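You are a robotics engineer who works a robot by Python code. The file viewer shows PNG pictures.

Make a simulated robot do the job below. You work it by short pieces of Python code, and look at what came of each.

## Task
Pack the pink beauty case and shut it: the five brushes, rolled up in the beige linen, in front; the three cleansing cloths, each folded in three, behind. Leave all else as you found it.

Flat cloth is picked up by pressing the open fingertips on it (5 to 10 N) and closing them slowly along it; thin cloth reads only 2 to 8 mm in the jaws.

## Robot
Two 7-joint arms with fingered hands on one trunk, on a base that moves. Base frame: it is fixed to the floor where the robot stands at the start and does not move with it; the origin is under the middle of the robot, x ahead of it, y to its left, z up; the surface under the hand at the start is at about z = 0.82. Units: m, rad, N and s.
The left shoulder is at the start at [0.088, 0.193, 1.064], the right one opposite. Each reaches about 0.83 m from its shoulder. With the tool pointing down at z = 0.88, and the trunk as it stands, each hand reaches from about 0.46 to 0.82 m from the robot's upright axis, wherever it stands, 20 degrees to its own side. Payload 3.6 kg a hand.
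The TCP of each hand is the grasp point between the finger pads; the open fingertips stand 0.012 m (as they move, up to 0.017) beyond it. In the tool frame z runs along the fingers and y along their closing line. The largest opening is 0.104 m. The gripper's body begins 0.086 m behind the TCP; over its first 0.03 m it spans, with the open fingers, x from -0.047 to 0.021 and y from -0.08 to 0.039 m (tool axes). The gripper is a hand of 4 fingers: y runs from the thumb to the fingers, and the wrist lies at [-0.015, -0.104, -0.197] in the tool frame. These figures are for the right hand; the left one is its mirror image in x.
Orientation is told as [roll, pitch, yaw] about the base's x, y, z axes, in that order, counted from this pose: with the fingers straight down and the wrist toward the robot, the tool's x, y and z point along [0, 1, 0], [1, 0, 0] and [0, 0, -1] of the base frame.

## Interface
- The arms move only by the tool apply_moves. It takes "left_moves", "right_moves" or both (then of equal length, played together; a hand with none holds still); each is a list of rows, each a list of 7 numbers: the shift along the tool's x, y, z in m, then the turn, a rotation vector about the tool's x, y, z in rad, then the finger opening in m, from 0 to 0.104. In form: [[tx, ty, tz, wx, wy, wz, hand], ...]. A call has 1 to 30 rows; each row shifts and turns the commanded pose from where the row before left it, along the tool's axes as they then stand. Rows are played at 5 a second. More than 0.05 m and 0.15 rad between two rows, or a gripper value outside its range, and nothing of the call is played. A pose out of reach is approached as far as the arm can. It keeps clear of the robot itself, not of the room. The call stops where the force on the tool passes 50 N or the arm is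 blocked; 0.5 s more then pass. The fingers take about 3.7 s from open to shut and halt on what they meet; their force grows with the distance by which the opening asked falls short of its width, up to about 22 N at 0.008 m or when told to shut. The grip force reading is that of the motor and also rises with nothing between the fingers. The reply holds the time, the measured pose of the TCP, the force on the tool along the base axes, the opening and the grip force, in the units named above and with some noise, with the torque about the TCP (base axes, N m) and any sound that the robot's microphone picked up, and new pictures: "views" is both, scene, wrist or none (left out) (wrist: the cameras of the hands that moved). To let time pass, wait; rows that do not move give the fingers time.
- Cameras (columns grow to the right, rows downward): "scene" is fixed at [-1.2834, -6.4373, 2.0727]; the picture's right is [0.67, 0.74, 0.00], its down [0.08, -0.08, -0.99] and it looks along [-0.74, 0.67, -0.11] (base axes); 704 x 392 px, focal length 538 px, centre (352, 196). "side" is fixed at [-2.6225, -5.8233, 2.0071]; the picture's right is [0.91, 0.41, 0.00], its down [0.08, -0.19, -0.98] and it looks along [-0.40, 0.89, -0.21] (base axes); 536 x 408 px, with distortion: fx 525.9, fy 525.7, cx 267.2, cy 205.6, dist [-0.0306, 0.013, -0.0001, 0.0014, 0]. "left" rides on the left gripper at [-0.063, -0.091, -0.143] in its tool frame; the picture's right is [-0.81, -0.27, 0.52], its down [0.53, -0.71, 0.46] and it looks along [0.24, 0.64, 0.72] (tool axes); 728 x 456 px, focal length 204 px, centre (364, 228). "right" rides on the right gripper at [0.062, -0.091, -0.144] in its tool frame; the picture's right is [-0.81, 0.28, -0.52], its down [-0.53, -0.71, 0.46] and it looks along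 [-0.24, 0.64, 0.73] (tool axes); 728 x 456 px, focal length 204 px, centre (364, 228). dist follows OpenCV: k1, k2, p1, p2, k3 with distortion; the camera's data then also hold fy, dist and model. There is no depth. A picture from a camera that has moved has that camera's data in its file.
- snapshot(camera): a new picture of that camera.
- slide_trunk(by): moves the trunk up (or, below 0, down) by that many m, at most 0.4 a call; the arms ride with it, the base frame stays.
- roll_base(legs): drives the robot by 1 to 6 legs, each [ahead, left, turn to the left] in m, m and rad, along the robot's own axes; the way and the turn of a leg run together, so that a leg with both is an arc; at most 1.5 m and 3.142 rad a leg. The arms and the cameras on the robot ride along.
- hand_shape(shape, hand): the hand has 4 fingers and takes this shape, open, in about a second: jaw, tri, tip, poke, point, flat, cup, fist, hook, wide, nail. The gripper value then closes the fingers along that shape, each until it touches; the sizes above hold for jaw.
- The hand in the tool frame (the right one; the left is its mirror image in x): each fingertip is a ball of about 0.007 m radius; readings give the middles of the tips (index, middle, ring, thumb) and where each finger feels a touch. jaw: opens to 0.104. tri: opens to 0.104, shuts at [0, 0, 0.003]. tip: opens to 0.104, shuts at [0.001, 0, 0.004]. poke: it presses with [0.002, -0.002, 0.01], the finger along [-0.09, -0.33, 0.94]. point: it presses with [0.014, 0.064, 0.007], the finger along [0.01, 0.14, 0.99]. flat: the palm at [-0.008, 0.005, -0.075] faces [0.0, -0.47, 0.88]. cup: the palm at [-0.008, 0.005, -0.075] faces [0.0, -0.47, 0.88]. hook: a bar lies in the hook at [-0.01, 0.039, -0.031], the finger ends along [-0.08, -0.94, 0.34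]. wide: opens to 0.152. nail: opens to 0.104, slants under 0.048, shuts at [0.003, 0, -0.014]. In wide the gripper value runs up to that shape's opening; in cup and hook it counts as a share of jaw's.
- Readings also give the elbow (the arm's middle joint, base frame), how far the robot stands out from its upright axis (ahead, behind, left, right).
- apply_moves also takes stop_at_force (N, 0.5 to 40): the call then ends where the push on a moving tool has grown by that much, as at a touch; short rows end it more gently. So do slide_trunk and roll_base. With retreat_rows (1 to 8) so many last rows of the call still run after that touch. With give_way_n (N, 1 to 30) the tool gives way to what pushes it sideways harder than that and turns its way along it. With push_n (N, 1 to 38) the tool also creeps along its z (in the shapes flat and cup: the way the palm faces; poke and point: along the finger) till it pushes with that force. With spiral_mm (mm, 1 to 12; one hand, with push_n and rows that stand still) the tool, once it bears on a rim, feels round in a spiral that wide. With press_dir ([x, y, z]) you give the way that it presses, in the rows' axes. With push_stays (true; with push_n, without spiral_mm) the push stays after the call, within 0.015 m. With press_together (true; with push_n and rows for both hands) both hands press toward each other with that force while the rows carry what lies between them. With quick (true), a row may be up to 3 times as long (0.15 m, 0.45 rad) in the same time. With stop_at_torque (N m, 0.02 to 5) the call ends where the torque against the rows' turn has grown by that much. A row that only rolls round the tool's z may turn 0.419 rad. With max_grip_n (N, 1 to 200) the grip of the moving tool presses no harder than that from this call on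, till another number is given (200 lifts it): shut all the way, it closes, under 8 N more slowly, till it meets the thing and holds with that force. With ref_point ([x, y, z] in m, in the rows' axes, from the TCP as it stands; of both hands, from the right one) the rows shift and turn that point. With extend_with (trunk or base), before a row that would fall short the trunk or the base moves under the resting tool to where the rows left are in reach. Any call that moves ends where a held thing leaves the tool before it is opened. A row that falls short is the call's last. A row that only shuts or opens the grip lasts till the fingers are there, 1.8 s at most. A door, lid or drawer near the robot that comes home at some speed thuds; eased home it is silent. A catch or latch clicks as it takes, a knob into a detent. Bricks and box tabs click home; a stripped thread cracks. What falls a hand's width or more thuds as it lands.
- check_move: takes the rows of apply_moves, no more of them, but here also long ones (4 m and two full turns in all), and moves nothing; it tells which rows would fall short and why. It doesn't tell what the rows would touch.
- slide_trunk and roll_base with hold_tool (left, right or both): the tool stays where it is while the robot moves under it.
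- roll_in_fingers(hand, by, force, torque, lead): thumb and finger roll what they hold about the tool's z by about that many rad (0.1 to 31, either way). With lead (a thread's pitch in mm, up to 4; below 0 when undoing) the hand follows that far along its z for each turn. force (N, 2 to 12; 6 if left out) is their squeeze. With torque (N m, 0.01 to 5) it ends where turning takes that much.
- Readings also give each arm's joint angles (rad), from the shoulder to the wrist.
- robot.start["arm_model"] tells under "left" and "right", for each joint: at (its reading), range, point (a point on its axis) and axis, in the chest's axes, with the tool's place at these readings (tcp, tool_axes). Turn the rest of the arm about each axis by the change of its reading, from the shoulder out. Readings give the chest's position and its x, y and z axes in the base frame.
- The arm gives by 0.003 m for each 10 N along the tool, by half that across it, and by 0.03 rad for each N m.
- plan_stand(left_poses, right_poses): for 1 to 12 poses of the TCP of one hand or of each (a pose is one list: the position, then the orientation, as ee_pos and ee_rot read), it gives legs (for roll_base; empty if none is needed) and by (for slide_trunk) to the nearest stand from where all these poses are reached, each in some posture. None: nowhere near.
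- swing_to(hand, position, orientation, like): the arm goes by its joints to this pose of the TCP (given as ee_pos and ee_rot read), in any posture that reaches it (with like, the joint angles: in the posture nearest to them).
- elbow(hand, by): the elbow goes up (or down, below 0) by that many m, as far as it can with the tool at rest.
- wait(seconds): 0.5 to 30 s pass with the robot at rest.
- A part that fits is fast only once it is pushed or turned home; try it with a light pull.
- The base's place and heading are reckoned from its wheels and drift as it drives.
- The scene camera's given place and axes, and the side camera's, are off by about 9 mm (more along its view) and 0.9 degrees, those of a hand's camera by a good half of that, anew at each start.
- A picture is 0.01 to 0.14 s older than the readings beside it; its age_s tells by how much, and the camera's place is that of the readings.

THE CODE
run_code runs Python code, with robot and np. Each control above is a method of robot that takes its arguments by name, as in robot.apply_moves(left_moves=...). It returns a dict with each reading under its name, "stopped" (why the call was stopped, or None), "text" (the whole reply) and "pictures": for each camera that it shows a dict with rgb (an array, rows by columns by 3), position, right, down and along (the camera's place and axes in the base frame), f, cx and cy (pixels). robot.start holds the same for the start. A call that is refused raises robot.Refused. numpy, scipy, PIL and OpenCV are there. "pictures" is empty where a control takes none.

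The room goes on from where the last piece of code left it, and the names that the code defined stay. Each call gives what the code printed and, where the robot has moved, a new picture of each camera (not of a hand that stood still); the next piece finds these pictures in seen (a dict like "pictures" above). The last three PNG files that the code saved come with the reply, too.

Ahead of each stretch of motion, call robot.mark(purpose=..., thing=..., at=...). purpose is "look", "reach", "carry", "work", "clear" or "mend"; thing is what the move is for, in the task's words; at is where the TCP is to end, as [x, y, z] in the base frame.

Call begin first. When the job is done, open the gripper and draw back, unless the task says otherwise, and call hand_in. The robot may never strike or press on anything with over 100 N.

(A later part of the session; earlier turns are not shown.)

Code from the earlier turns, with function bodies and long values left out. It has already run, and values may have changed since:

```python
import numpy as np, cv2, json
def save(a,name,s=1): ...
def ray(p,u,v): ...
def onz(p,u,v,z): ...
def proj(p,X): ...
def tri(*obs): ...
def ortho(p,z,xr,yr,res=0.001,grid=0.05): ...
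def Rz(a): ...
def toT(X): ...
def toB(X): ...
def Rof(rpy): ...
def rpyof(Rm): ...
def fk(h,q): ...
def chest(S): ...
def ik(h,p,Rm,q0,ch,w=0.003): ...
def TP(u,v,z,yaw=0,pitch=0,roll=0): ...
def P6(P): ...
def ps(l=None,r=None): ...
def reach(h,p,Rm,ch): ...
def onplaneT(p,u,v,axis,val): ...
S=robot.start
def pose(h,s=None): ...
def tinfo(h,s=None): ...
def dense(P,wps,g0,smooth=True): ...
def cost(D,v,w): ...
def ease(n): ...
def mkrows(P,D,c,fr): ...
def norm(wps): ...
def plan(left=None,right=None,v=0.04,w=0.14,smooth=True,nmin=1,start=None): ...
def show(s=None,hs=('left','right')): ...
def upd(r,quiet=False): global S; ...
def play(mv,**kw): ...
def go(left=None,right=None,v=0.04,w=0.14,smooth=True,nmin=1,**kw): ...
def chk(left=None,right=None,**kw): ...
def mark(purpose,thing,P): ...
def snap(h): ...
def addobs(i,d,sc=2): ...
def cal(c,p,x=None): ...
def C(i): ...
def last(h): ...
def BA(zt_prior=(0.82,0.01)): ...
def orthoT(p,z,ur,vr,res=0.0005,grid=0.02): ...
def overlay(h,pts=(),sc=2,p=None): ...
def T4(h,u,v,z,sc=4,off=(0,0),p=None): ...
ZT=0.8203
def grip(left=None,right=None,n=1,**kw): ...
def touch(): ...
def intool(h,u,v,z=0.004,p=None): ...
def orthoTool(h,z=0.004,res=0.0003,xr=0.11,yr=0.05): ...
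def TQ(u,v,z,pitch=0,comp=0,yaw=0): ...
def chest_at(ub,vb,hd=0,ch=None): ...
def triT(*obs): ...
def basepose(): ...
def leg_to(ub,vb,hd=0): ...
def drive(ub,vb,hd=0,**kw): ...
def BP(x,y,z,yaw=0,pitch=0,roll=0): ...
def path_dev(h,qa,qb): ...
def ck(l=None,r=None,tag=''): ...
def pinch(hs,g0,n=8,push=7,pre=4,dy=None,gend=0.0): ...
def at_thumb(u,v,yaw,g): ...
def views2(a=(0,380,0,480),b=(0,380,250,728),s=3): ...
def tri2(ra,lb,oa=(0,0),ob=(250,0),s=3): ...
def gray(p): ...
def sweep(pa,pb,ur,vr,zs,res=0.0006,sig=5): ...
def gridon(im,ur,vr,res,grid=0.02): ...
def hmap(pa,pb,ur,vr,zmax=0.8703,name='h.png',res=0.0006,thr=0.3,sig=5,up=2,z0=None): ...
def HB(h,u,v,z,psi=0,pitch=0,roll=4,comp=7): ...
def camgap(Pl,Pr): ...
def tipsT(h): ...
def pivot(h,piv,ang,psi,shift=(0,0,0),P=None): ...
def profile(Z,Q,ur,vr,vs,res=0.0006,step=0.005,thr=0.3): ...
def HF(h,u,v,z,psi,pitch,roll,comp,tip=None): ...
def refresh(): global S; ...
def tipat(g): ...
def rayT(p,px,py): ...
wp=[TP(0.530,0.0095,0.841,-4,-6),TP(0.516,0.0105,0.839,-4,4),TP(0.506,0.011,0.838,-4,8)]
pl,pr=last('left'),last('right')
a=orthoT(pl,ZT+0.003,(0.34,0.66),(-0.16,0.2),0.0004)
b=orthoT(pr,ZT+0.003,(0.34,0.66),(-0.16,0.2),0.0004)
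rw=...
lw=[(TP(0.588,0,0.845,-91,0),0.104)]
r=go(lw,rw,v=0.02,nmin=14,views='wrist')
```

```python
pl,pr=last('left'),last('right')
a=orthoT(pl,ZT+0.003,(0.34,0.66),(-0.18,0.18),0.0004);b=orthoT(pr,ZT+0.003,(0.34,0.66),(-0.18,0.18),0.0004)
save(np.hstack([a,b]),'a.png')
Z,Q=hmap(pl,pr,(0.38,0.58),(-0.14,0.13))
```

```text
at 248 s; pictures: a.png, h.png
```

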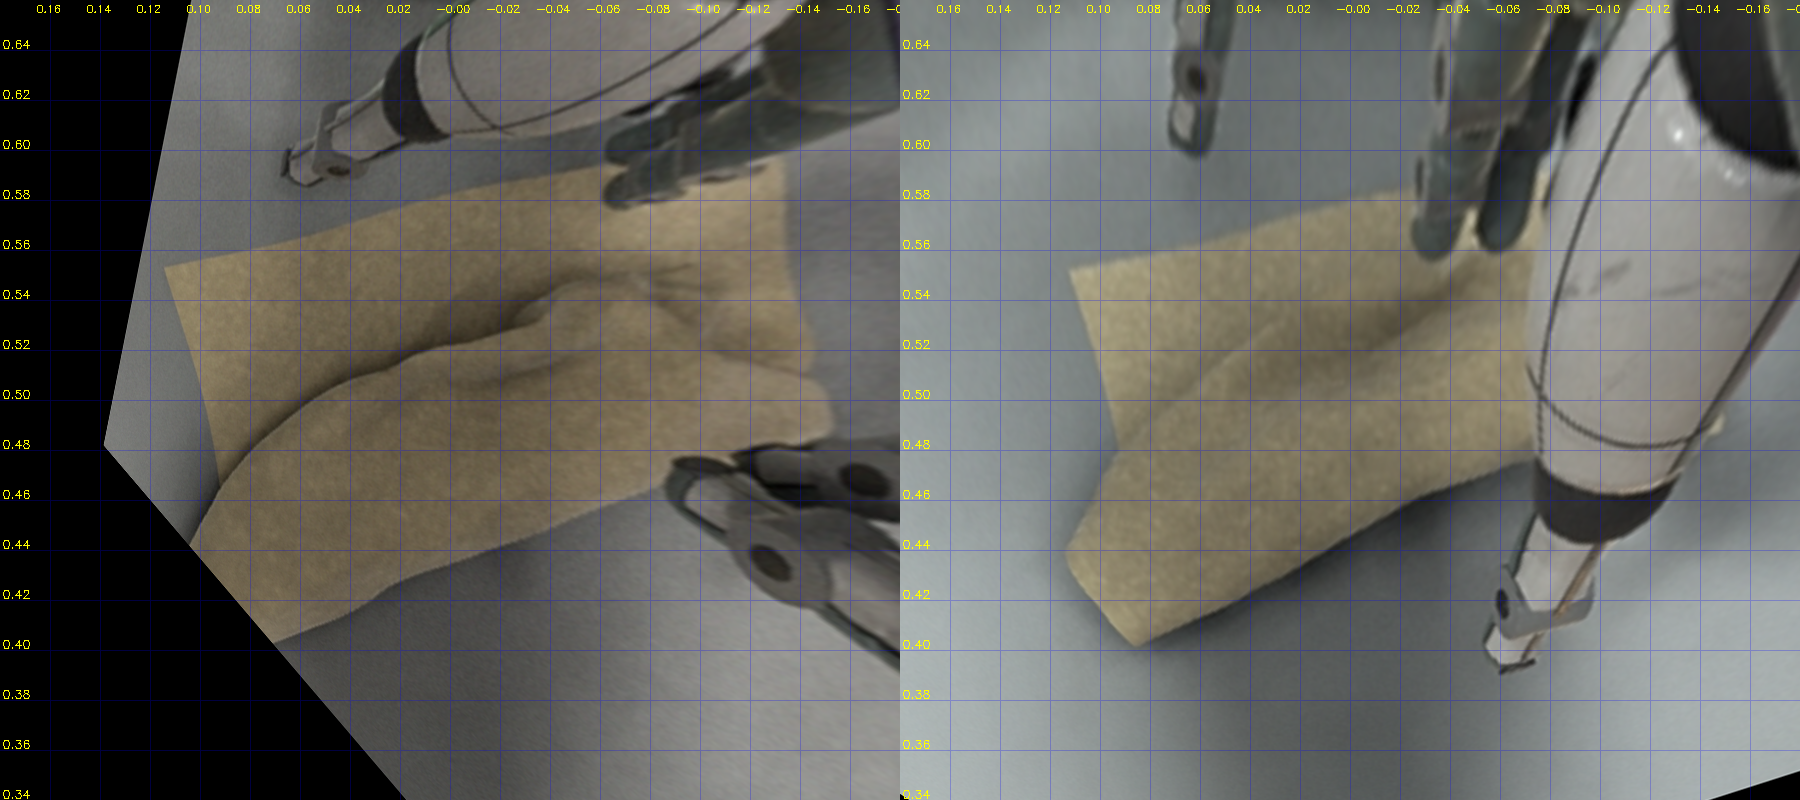

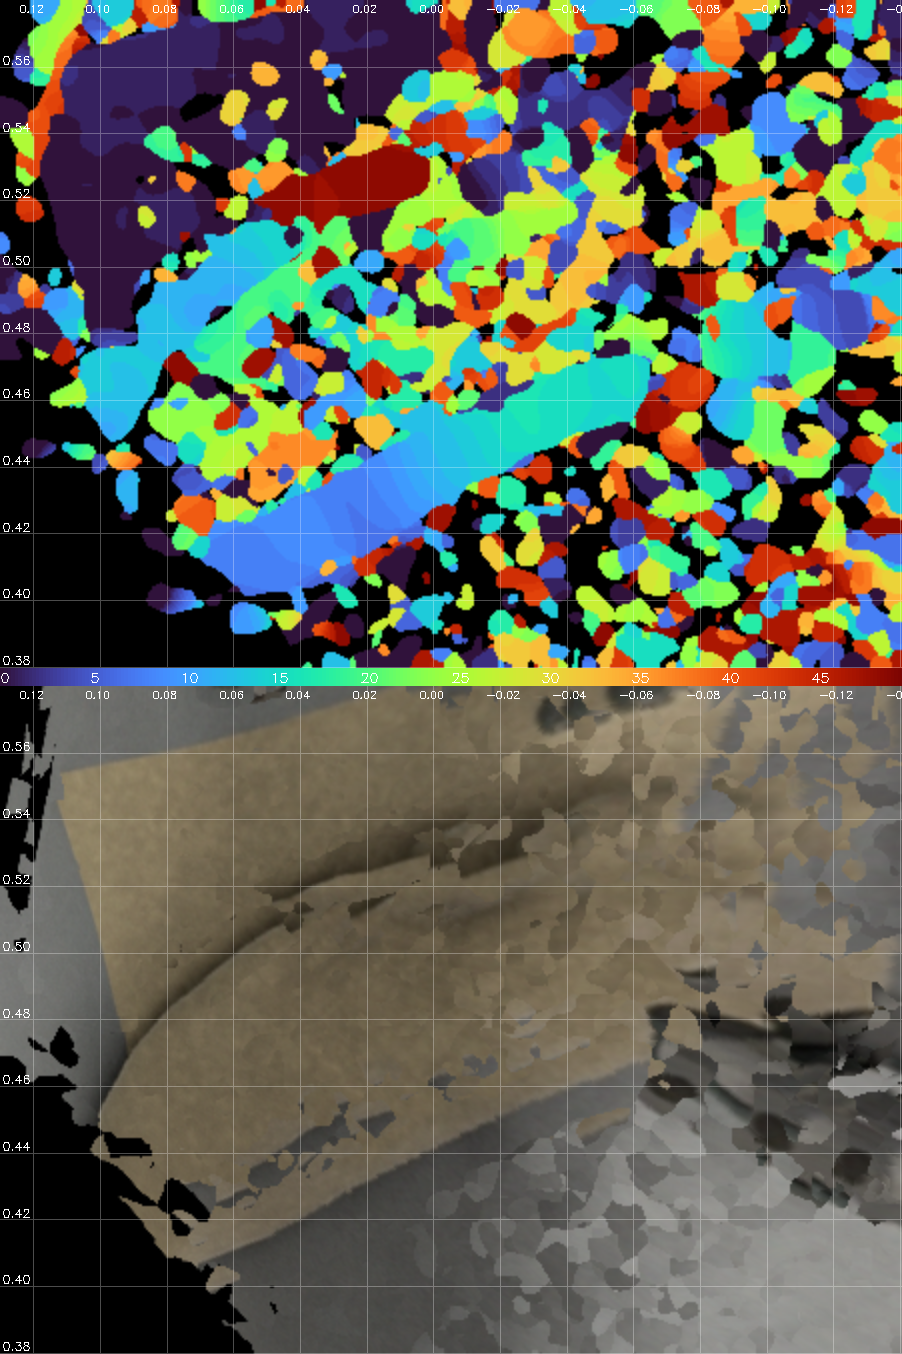

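```python
P=TP(0.561,-0.008,0.8345,-76,-0.9)
lw=[(TP(0.568,-0.005,0.843,-80,-0.5),0.104),(P,0.104)]
ck(lw+[(TP(0.592,0.0,0.832,-93,-0.9),0.104)],None,'pin')
mark('work','beige linen (pin its tail)',P)
m0=np.array(S['left_moment']);f0=np.array(S['left_wrist_force'])
r=go(lw,None,v=0.015,w=0.1)
r=play({'left_moves':[[0,0,0,0,0,0,0.104]]*4},push_n=8)
show(hs=['left']);Rm=pose('left')[1];print('dM tool',Rm.T@(np.array(S['left_moment'])-m0),'dF tool',Rm.T@(np.array(S['left_wrist_force'])-f0));print(tipsT('left'))
```

```text
pin | every row is in reach
   left joints allow a turn about the tool's z of: [0.698, -1.047] | stops so far: 1
   left joints allow a turn about the tool's z of: [0.698, -1.047] | stops so far: 1
left uvz,yaw,pitch,roll [0.5617, -0.0089, 0.8305, -76.0, -1.3, -0.1] w 0.103 gf 0.0 F [-2.0, 0.9, 6.8] q [1.864, 0.393, -1.367, 1.236, 1.667, -1.007, -0.611]
dM tool [-0.04841077  0.08046401  0.02195316] dF tool [-1.11823982 -0.01090788 -7.29996032]
[[ 0.5697 -0.0654  0.8294]
 [ 0.5871 -0.0636  0.828 ]
 [ 0.6025 -0.0605  0.8311]
 [ 0.547   0.049   0.8276]]
at 250 s; pictures: scene, left, side
```

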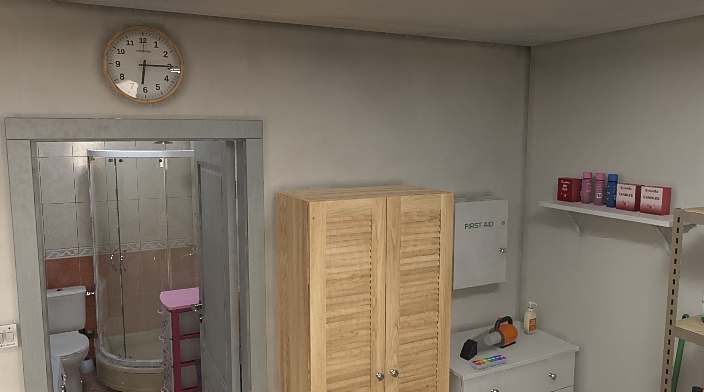

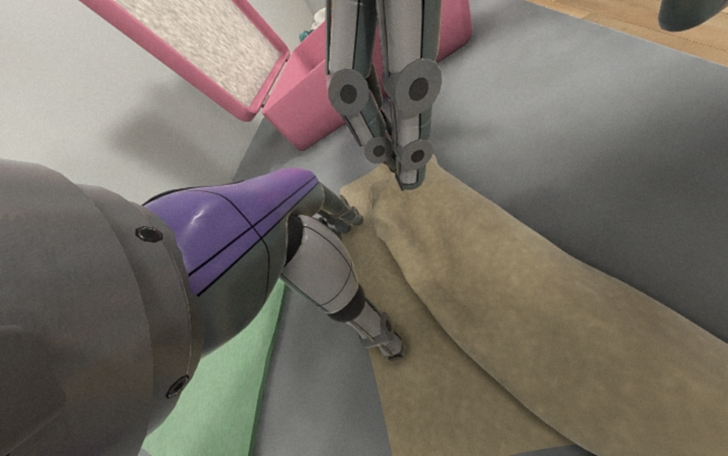

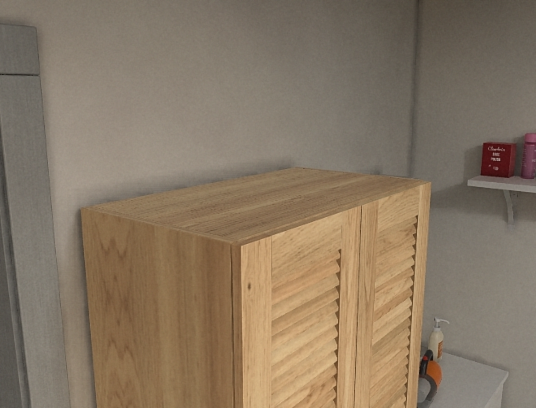

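```python
P=TP(0.590,0.002,0.8305,-93,-1.3)
mark('work','beige linen (pin its tail)',P)
r=go([(P,0.104)],None,v=0.006,w=0.05,push_n=8,push_stays=True)
show(hs=['left']);Rm=pose('left')[1];print('dM tool',Rm.T@(np.array(S['left_moment'])-m0),'dF tool',Rm.T@(np.array(S['left_wrist_force'])-f0))
pl,pr=snap('left'),snap('right');pl,pr=last('left'),last('right')
a=orthoT(pl,ZT+0.003,(0.38,0.66),(-0.18,0.18),0.0004);b=orthoT(pr,ZT+0.003,(0.38,0.66),(-0.18,0.18),0.0004)
save(np.hstack([a,b]),'a.png');save(pl['rgb'][60:456,250:728],'b.png',3)
```

```text
left joints allow a turn about the tool's z of: [0.175, -1.571] | stops so far: 1
left uvz,yaw,pitch,roll [0.5896, 0.0005, 0.8302, -92.6, -1.2, 0.0] w 0.0963 gf 0.0 F [-2.3, -0.3, 7.2] q [1.89, 0.192, -1.272, 0.754, 1.834, -1.271, -1.182]
dM tool [-0.200041    0.06409893 -0.00865593] dF tool [-1.34550938  1.53601389 -7.66943713]
at 252 s; pictures: scene, left, side, a.png, b.png
```

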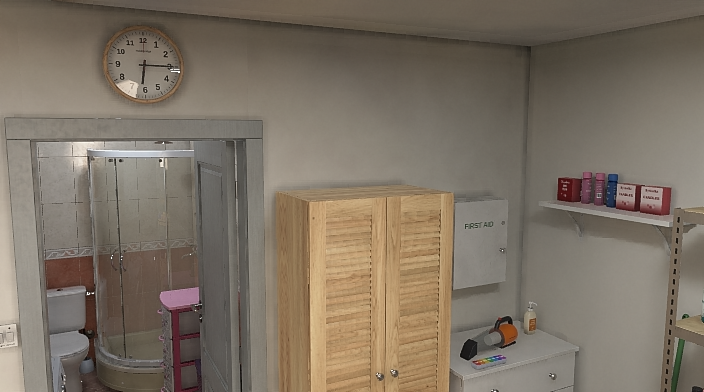

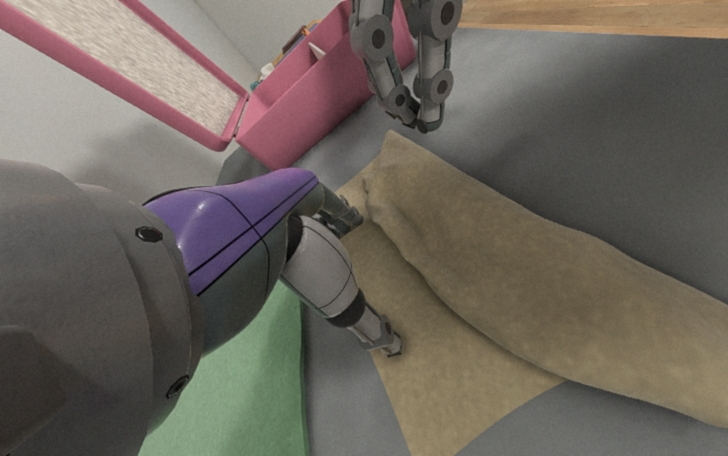

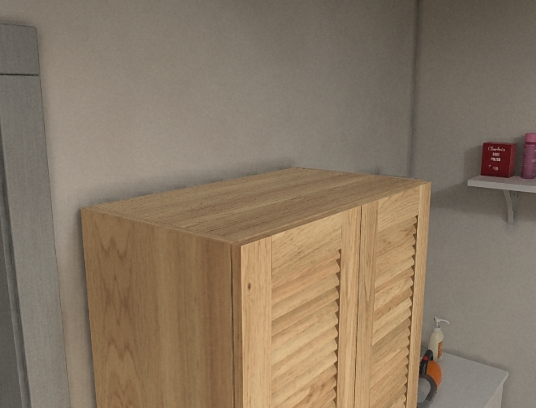

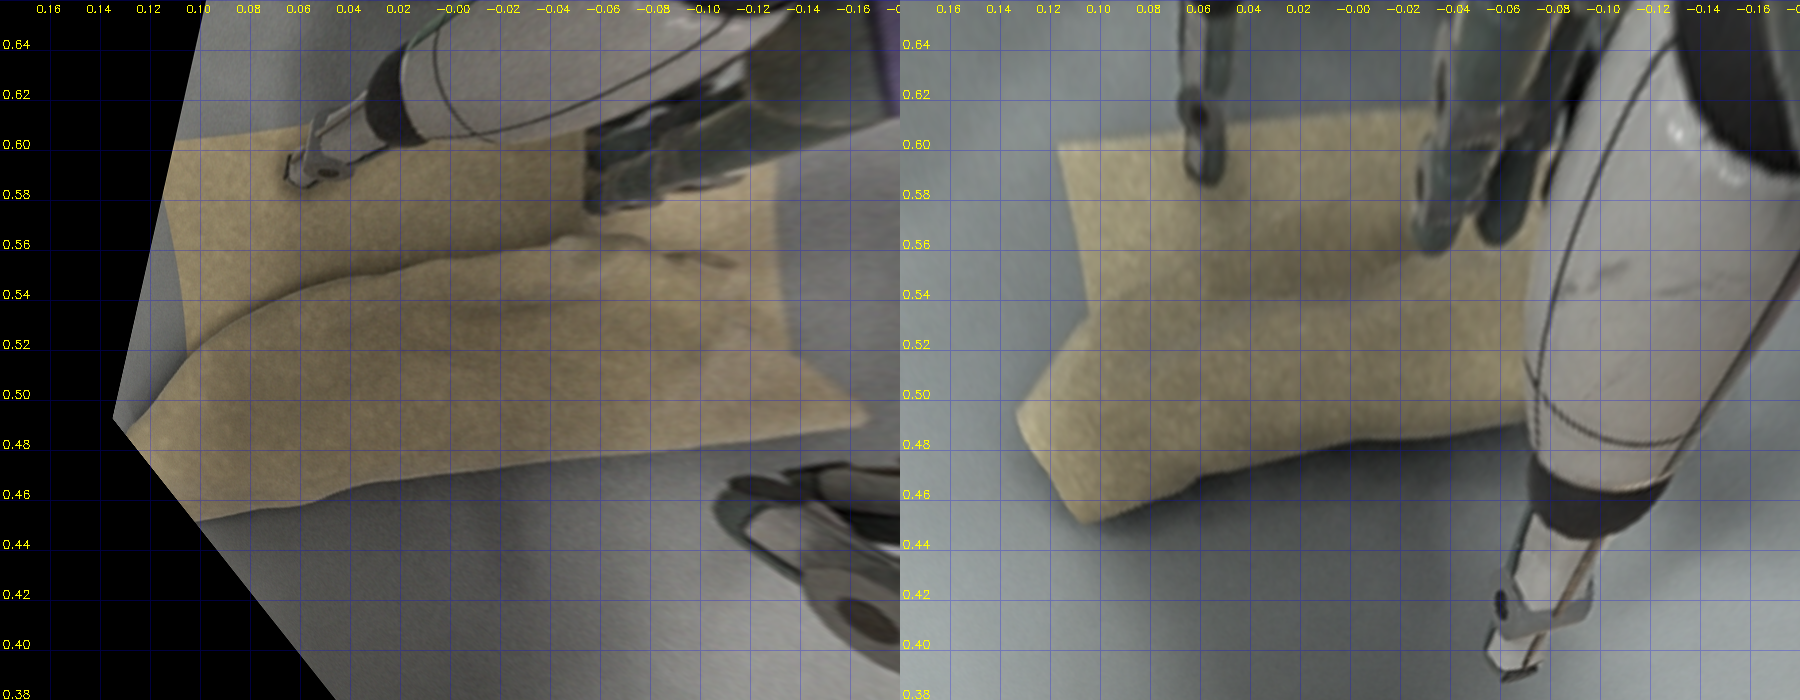

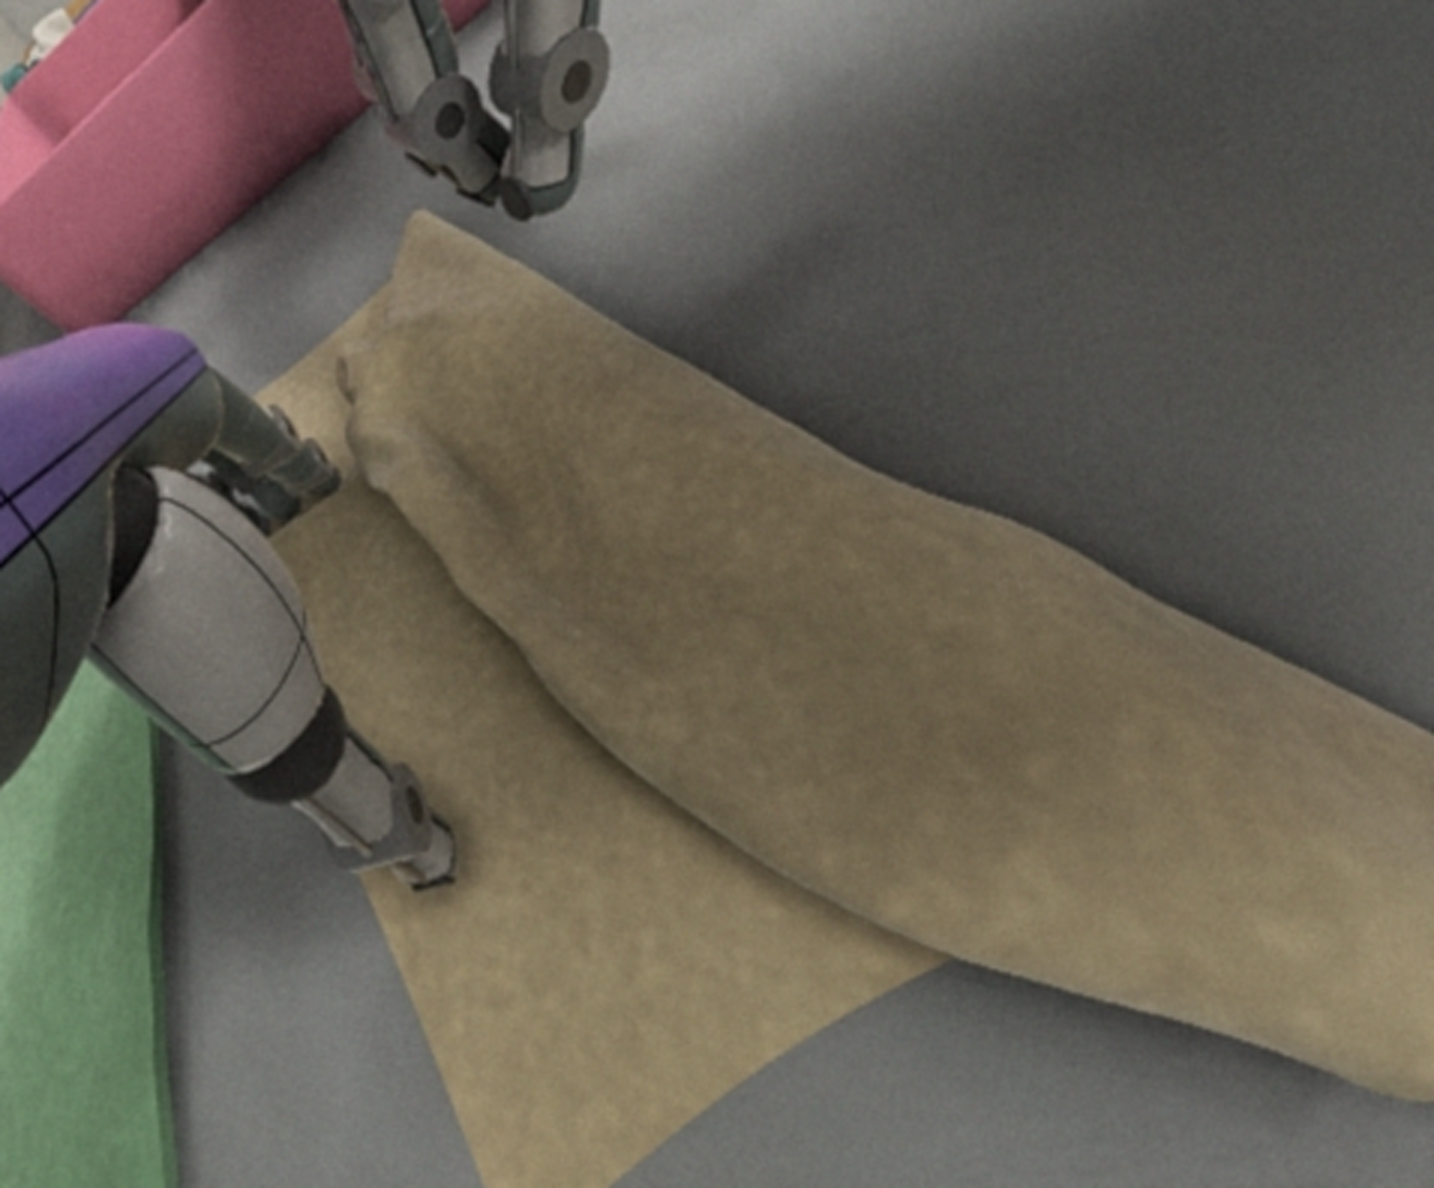

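```python
def HR(u,v,z,psi,p,g,roll=0): return (HF('right',u,v,z,psi,p,roll,0,tip=tipat(g)),g)
wp=[HR(0.525,-0.02,0.875,8,-3,0.096),HR(0.543,-0.014,0.857,8,-3,0.094)]
wp2=[HR(0.554,-0.012,0.843,8,-2.5,0.094),HR(0.555,-0.012,0.832,8,0,0.094)]
ck(None,wp+wp2,'nose')
mark('reach','beige linen (front of the roll)',wp2[-1][0])
r=go(None,wp,v=0.02)
r=go(None,wp2,v=0.005,stop_at_force=2.5)
show();print(tipsT('right'),S.get('right_touch'),S.get('left_touch'))
snap('left');snap('right');views2(a=(60,456,100,500),b=(0,456,250,728))
```

```text
nose | every row is in reach
   right joints allow a turn about the tool's z of: [0.873, -3.491] | stops so far: 1
   right joints allow a turn about the tool's z of: [0.873, -2.967] | stops so far: 1
left uvz,yaw,pitch,roll [0.5901, 0.0014, 0.8301, -92.7, -1.1, 0.1] w 0.092 gf 0.0 F [-1.1, 0.7, 7.3] q [1.89, 0.192, -1.272, 0.75, 1.833, -1.271, -1.187]
right uvz,yaw,pitch,roll [0.5001, -0.0087, 0.8359, 8.1, 0.2, 0.2] w 0.0944 gf 0.1 F [0.2, 0.4, 0.1] q [1.965, 0.522, -1.604, 1.915, 0.766, -1.33, 1.353]
[[ 0.5529  0.005   0.8315]
 [ 0.5548 -0.0124  0.8315]
 [ 0.5585 -0.0289  0.8353]
 [ 0.4462 -0.0163  0.8334]] None None
at 258 s; pictures: scene, right, left, side, a.png, b.png
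```

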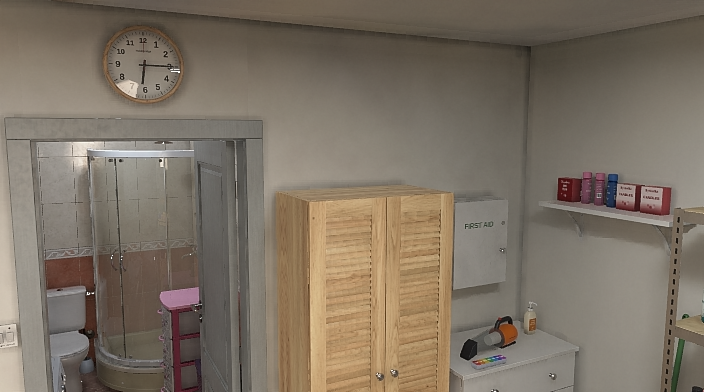

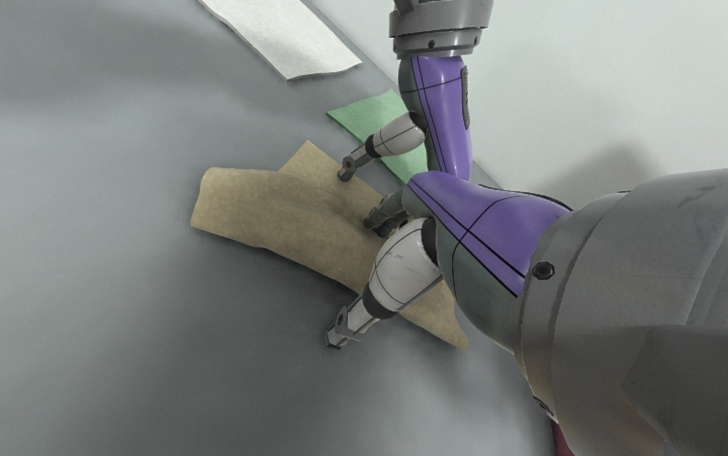

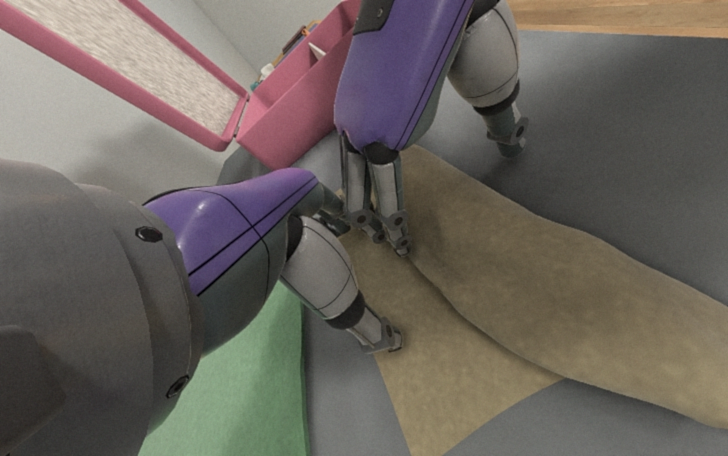

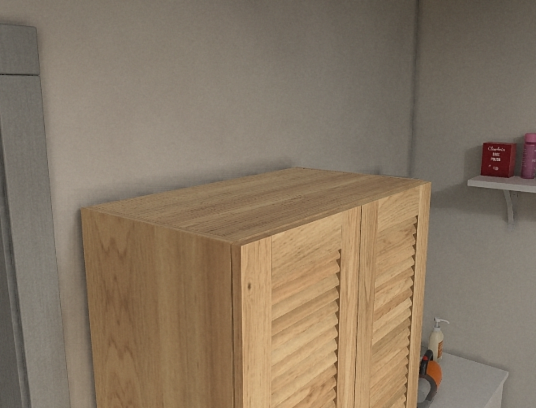

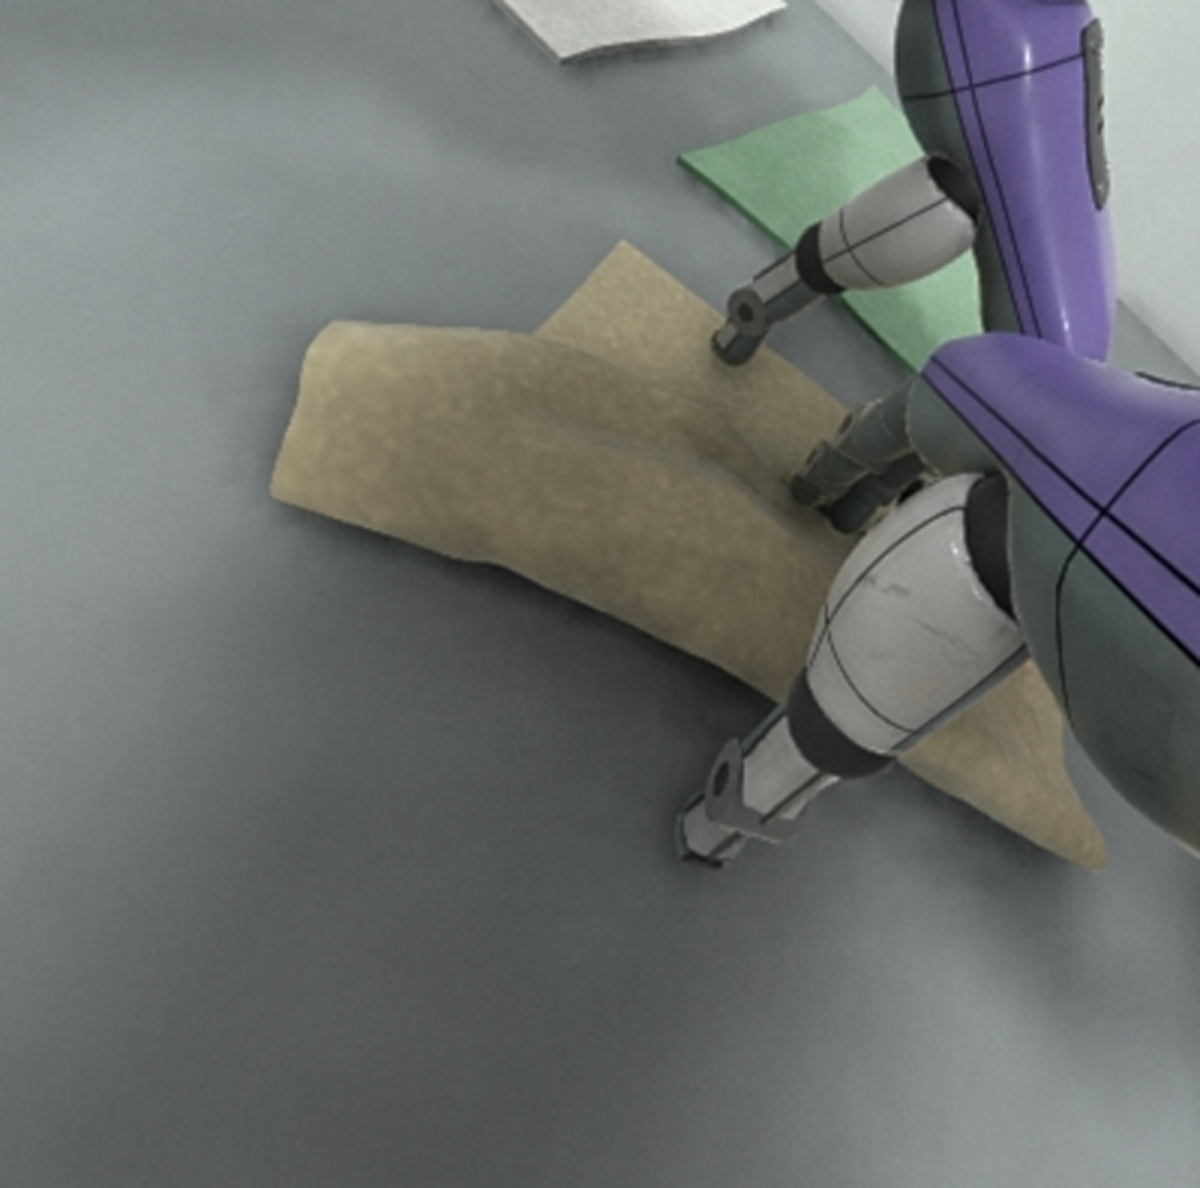

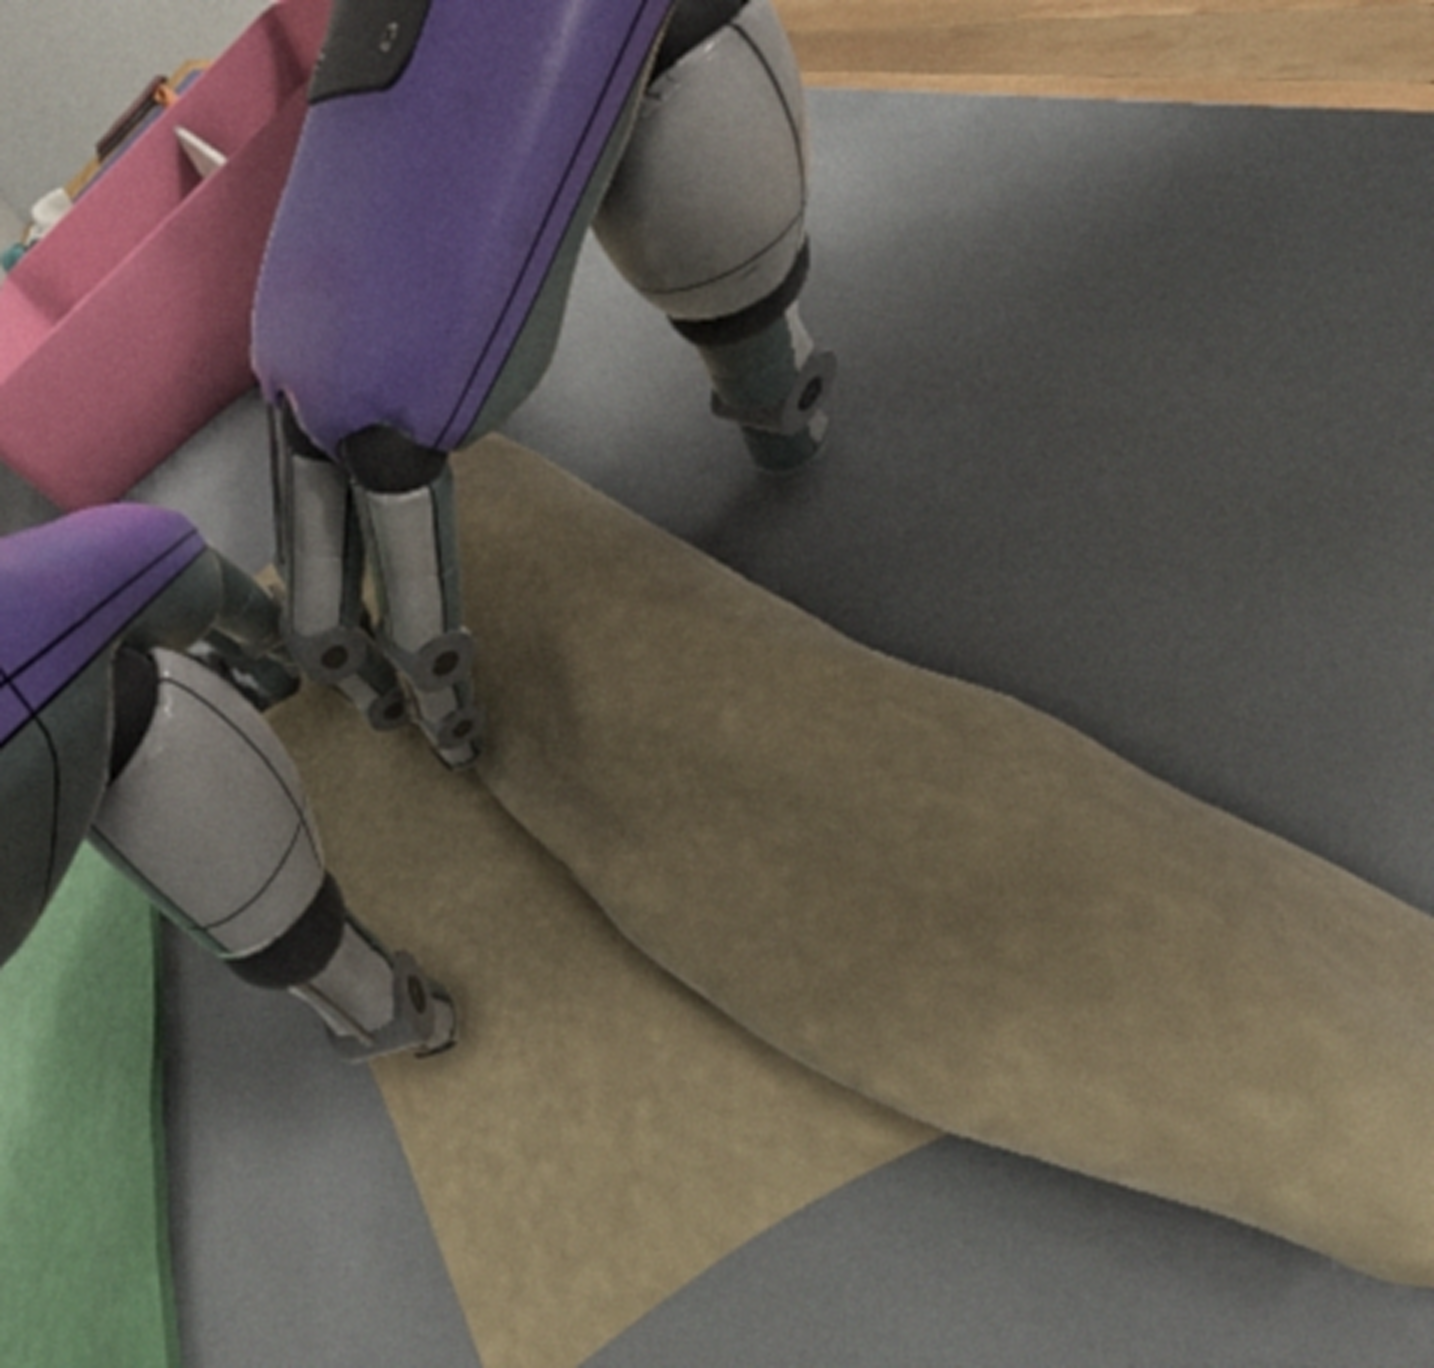

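```python
wp=[HR(0.548,-0.013,0.831,8,0,0.094),HR(0.522,-0.0165,0.8308,8,0,0.094)]
mark('work','beige linen (tighten the roll)',wp[-1][0])
r=go(None,wp,v=0.005,stop_at_force=3)
show();print(tipsT('right'),S.get('right_touch'),S.get('left_touch'))
snap('left');snap('right');views2(a=(60,456,100,500),b=(0,456,250,728))
```

```text
right joints allow a turn about the tool's z of: [1.047, -3.491] | stops so far: 1
left uvz,yaw,pitch,roll [0.5899, 0.0014, 0.8304, -92.6, -1.2, 0.1] w 0.0928 gf 0.1 F [-2.3, 0.9, 8.1] q [1.892, 0.195, -1.272, 0.757, 1.833, -1.271, -1.18]
right uvz,yaw,pitch,roll [0.4676, -0.0134, 0.8355, 8.1, -0.4, -0.1] w 0.0944 gf 0.1 F [0.7, 0.7, 0.3] q [1.97, 0.559, -1.63, 2.054, 0.73, -1.393, 1.44]
[[ 0.521   0.0005  0.8319]
 [ 0.5237 -0.0172  0.8323]
 [ 0.526  -0.0336  0.8356]
 [ 0.4137 -0.021   0.8324]] None None
at 261 s; pictures: scene, right, side, a.png, b.png
```

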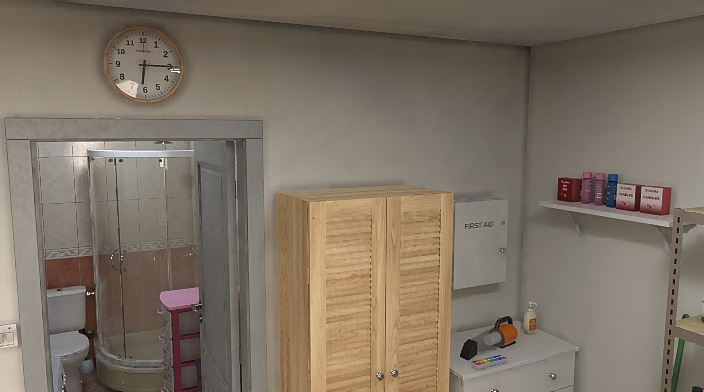

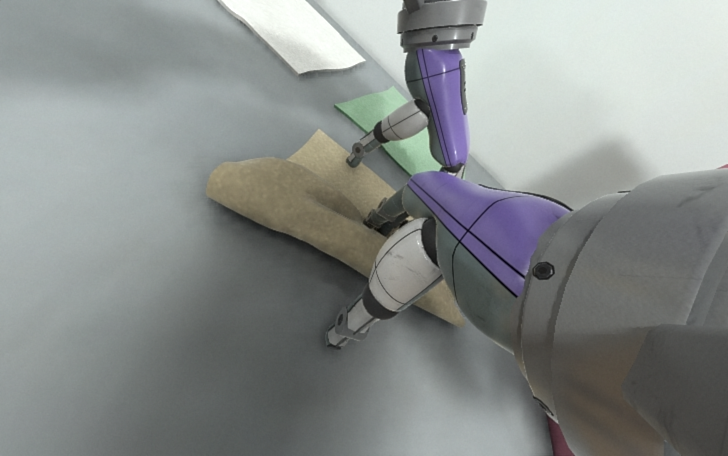

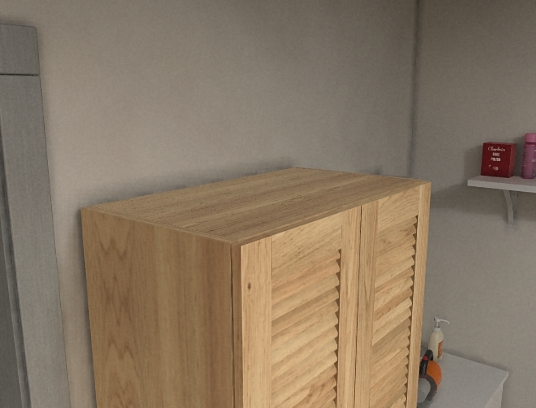

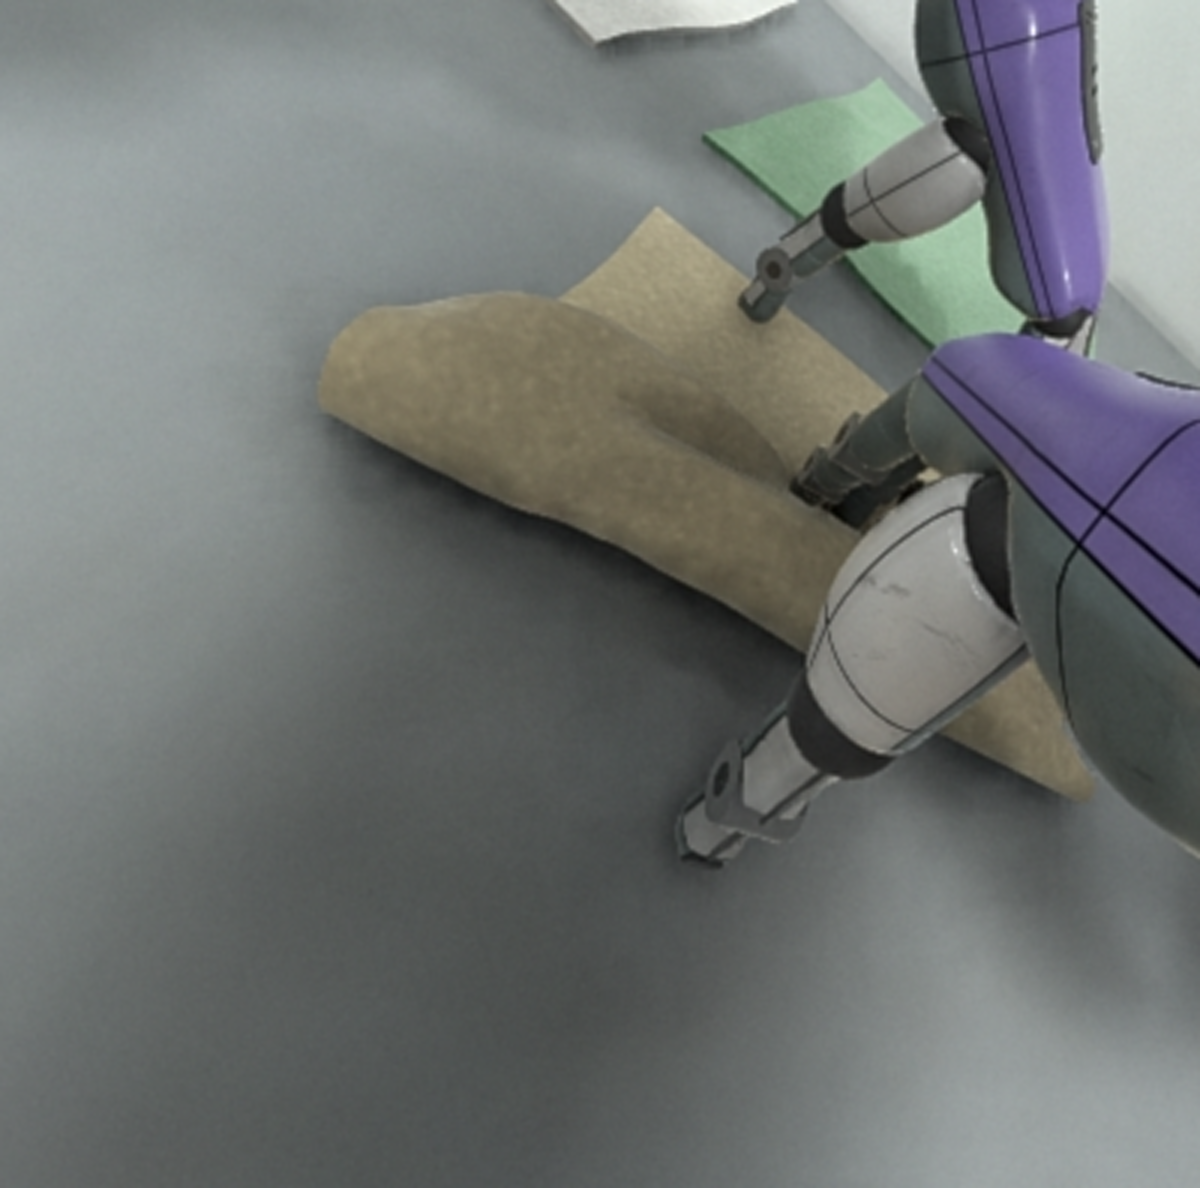

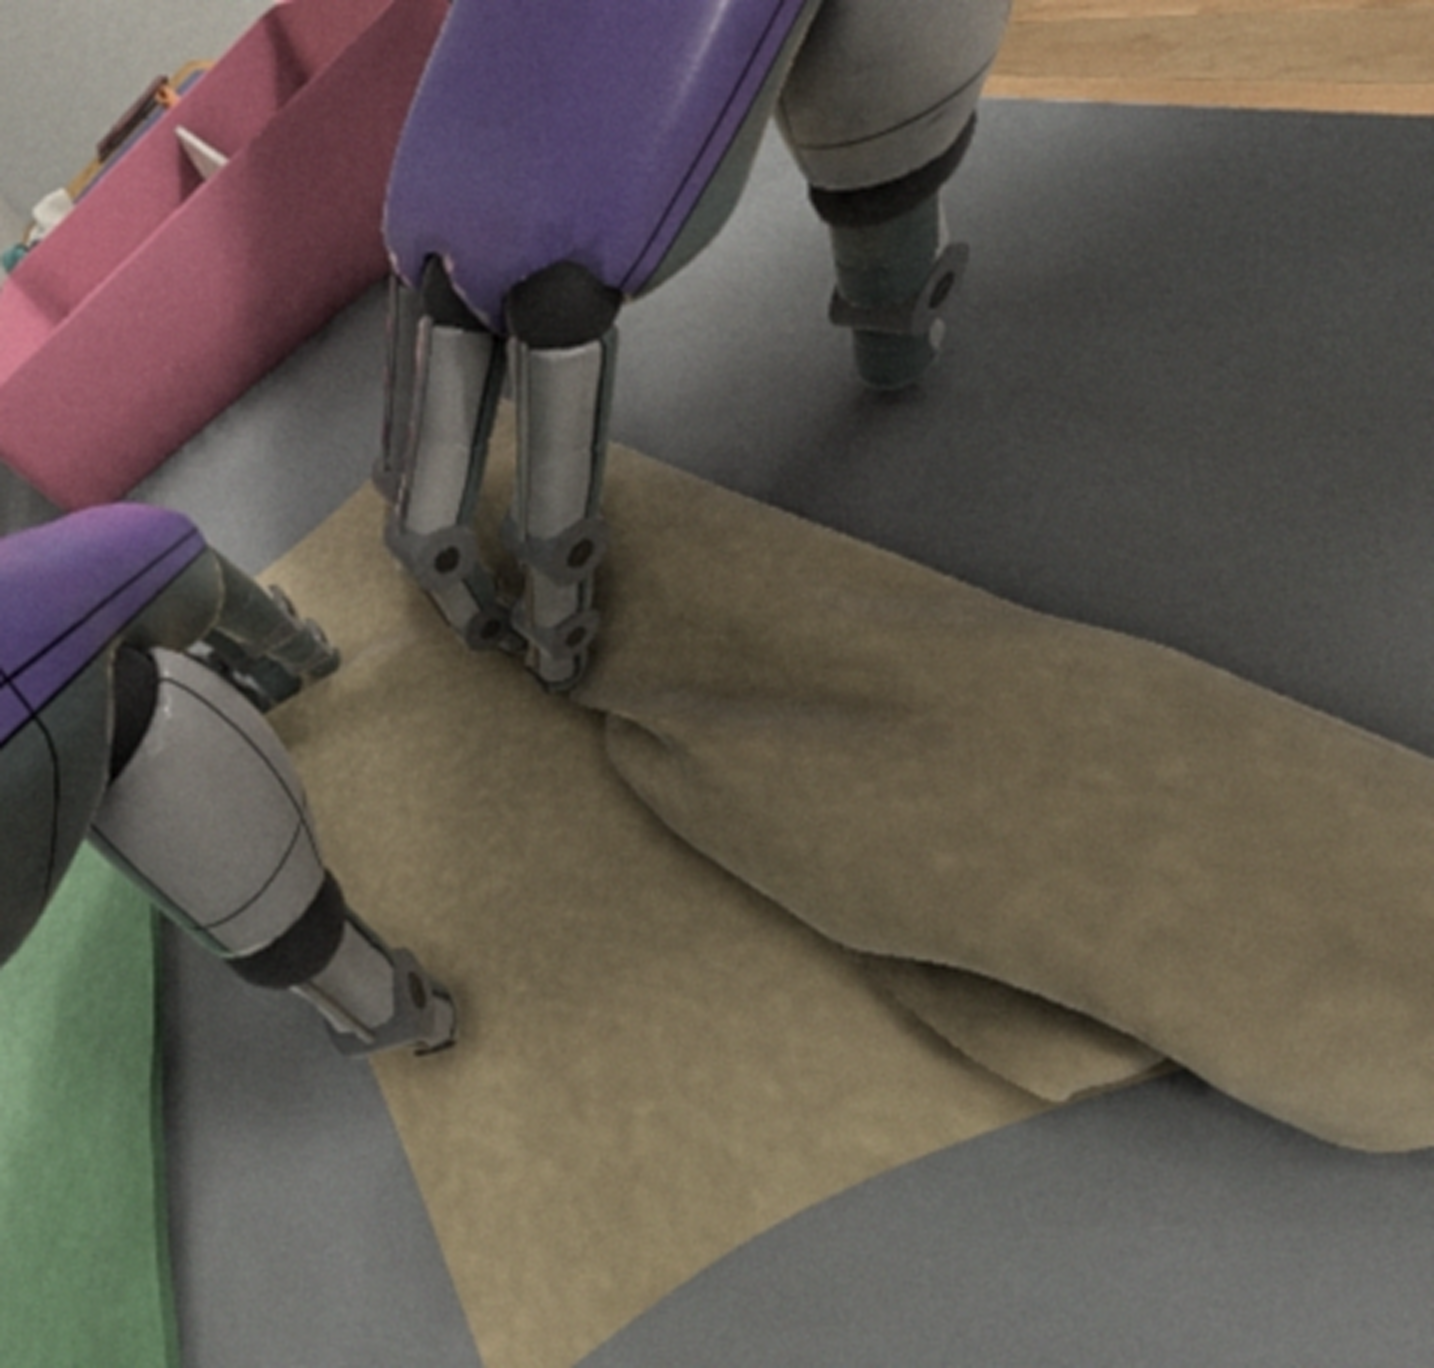

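```python
wp=[HR(0.500,-0.0195,0.8308,8,0,0.094)]
mark('work','beige linen (tighten the roll)',wp[-1][0])
r=go(None,wp,v=0.004,stop_at_force=3)
show();print(tipsT('right'),S.get('right_touch'),S.get('left_touch'))
snap('left');snap('right');views2(a=(60,456,100,500),b=(0,456,250,728))
pl,pr=last('left'),last('right')
a=orthoT(pl,ZT+0.012,(0.38,0.66),(-0.18,0.18),0.0004);b=orthoT(pr,ZT+0.012,(0.38,0.66),(-0.18,0.18),0.0004)
save(np.hstack([a,b]),'c.png')
```

```text
STOPPED: stopped in row 8 (right hand): the force on the tool changed by as much as was asked; the commanded pose now lies on the row's line, as far along as the tool got
   right joints allow a turn about the tool's z of: [1.222, -3.491] | stops so far: 1 | stopped in row 8 (right hand): the force on the tool changed by as much as was asked; the commanded pose now lies on the row's line, as far along as the tool got
left uvz,yaw,pitch,roll [0.5897, 0.0011, 0.8302, -92.6, -1.1, 0.0] w 0.0924 gf 0.1 F [-2.7, 0.3, 8.0] q [1.892, 0.194, -1.272, 0.757, 1.833, -1.272, -1.18]
right uvz,yaw,pitch,roll [0.4498, -0.0153, 0.8362, 8.1, -0.4, -0.2] w 0.0959 gf 0.2 F [4.0, 0.5, 2.3] q [1.96, 0.572, -1.628, 2.122, 0.712, -1.438, 1.475]
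[[ 0.5025 -0.0017  0.8328]
 [ 0.5058 -0.019   0.833 ]
 [ 0.5081 -0.0354  0.8364]
 [ 0.3959 -0.0228  0.8331]] None None
at 264 s; pictures: scene, right, side, a.png, b.png, c.png
```

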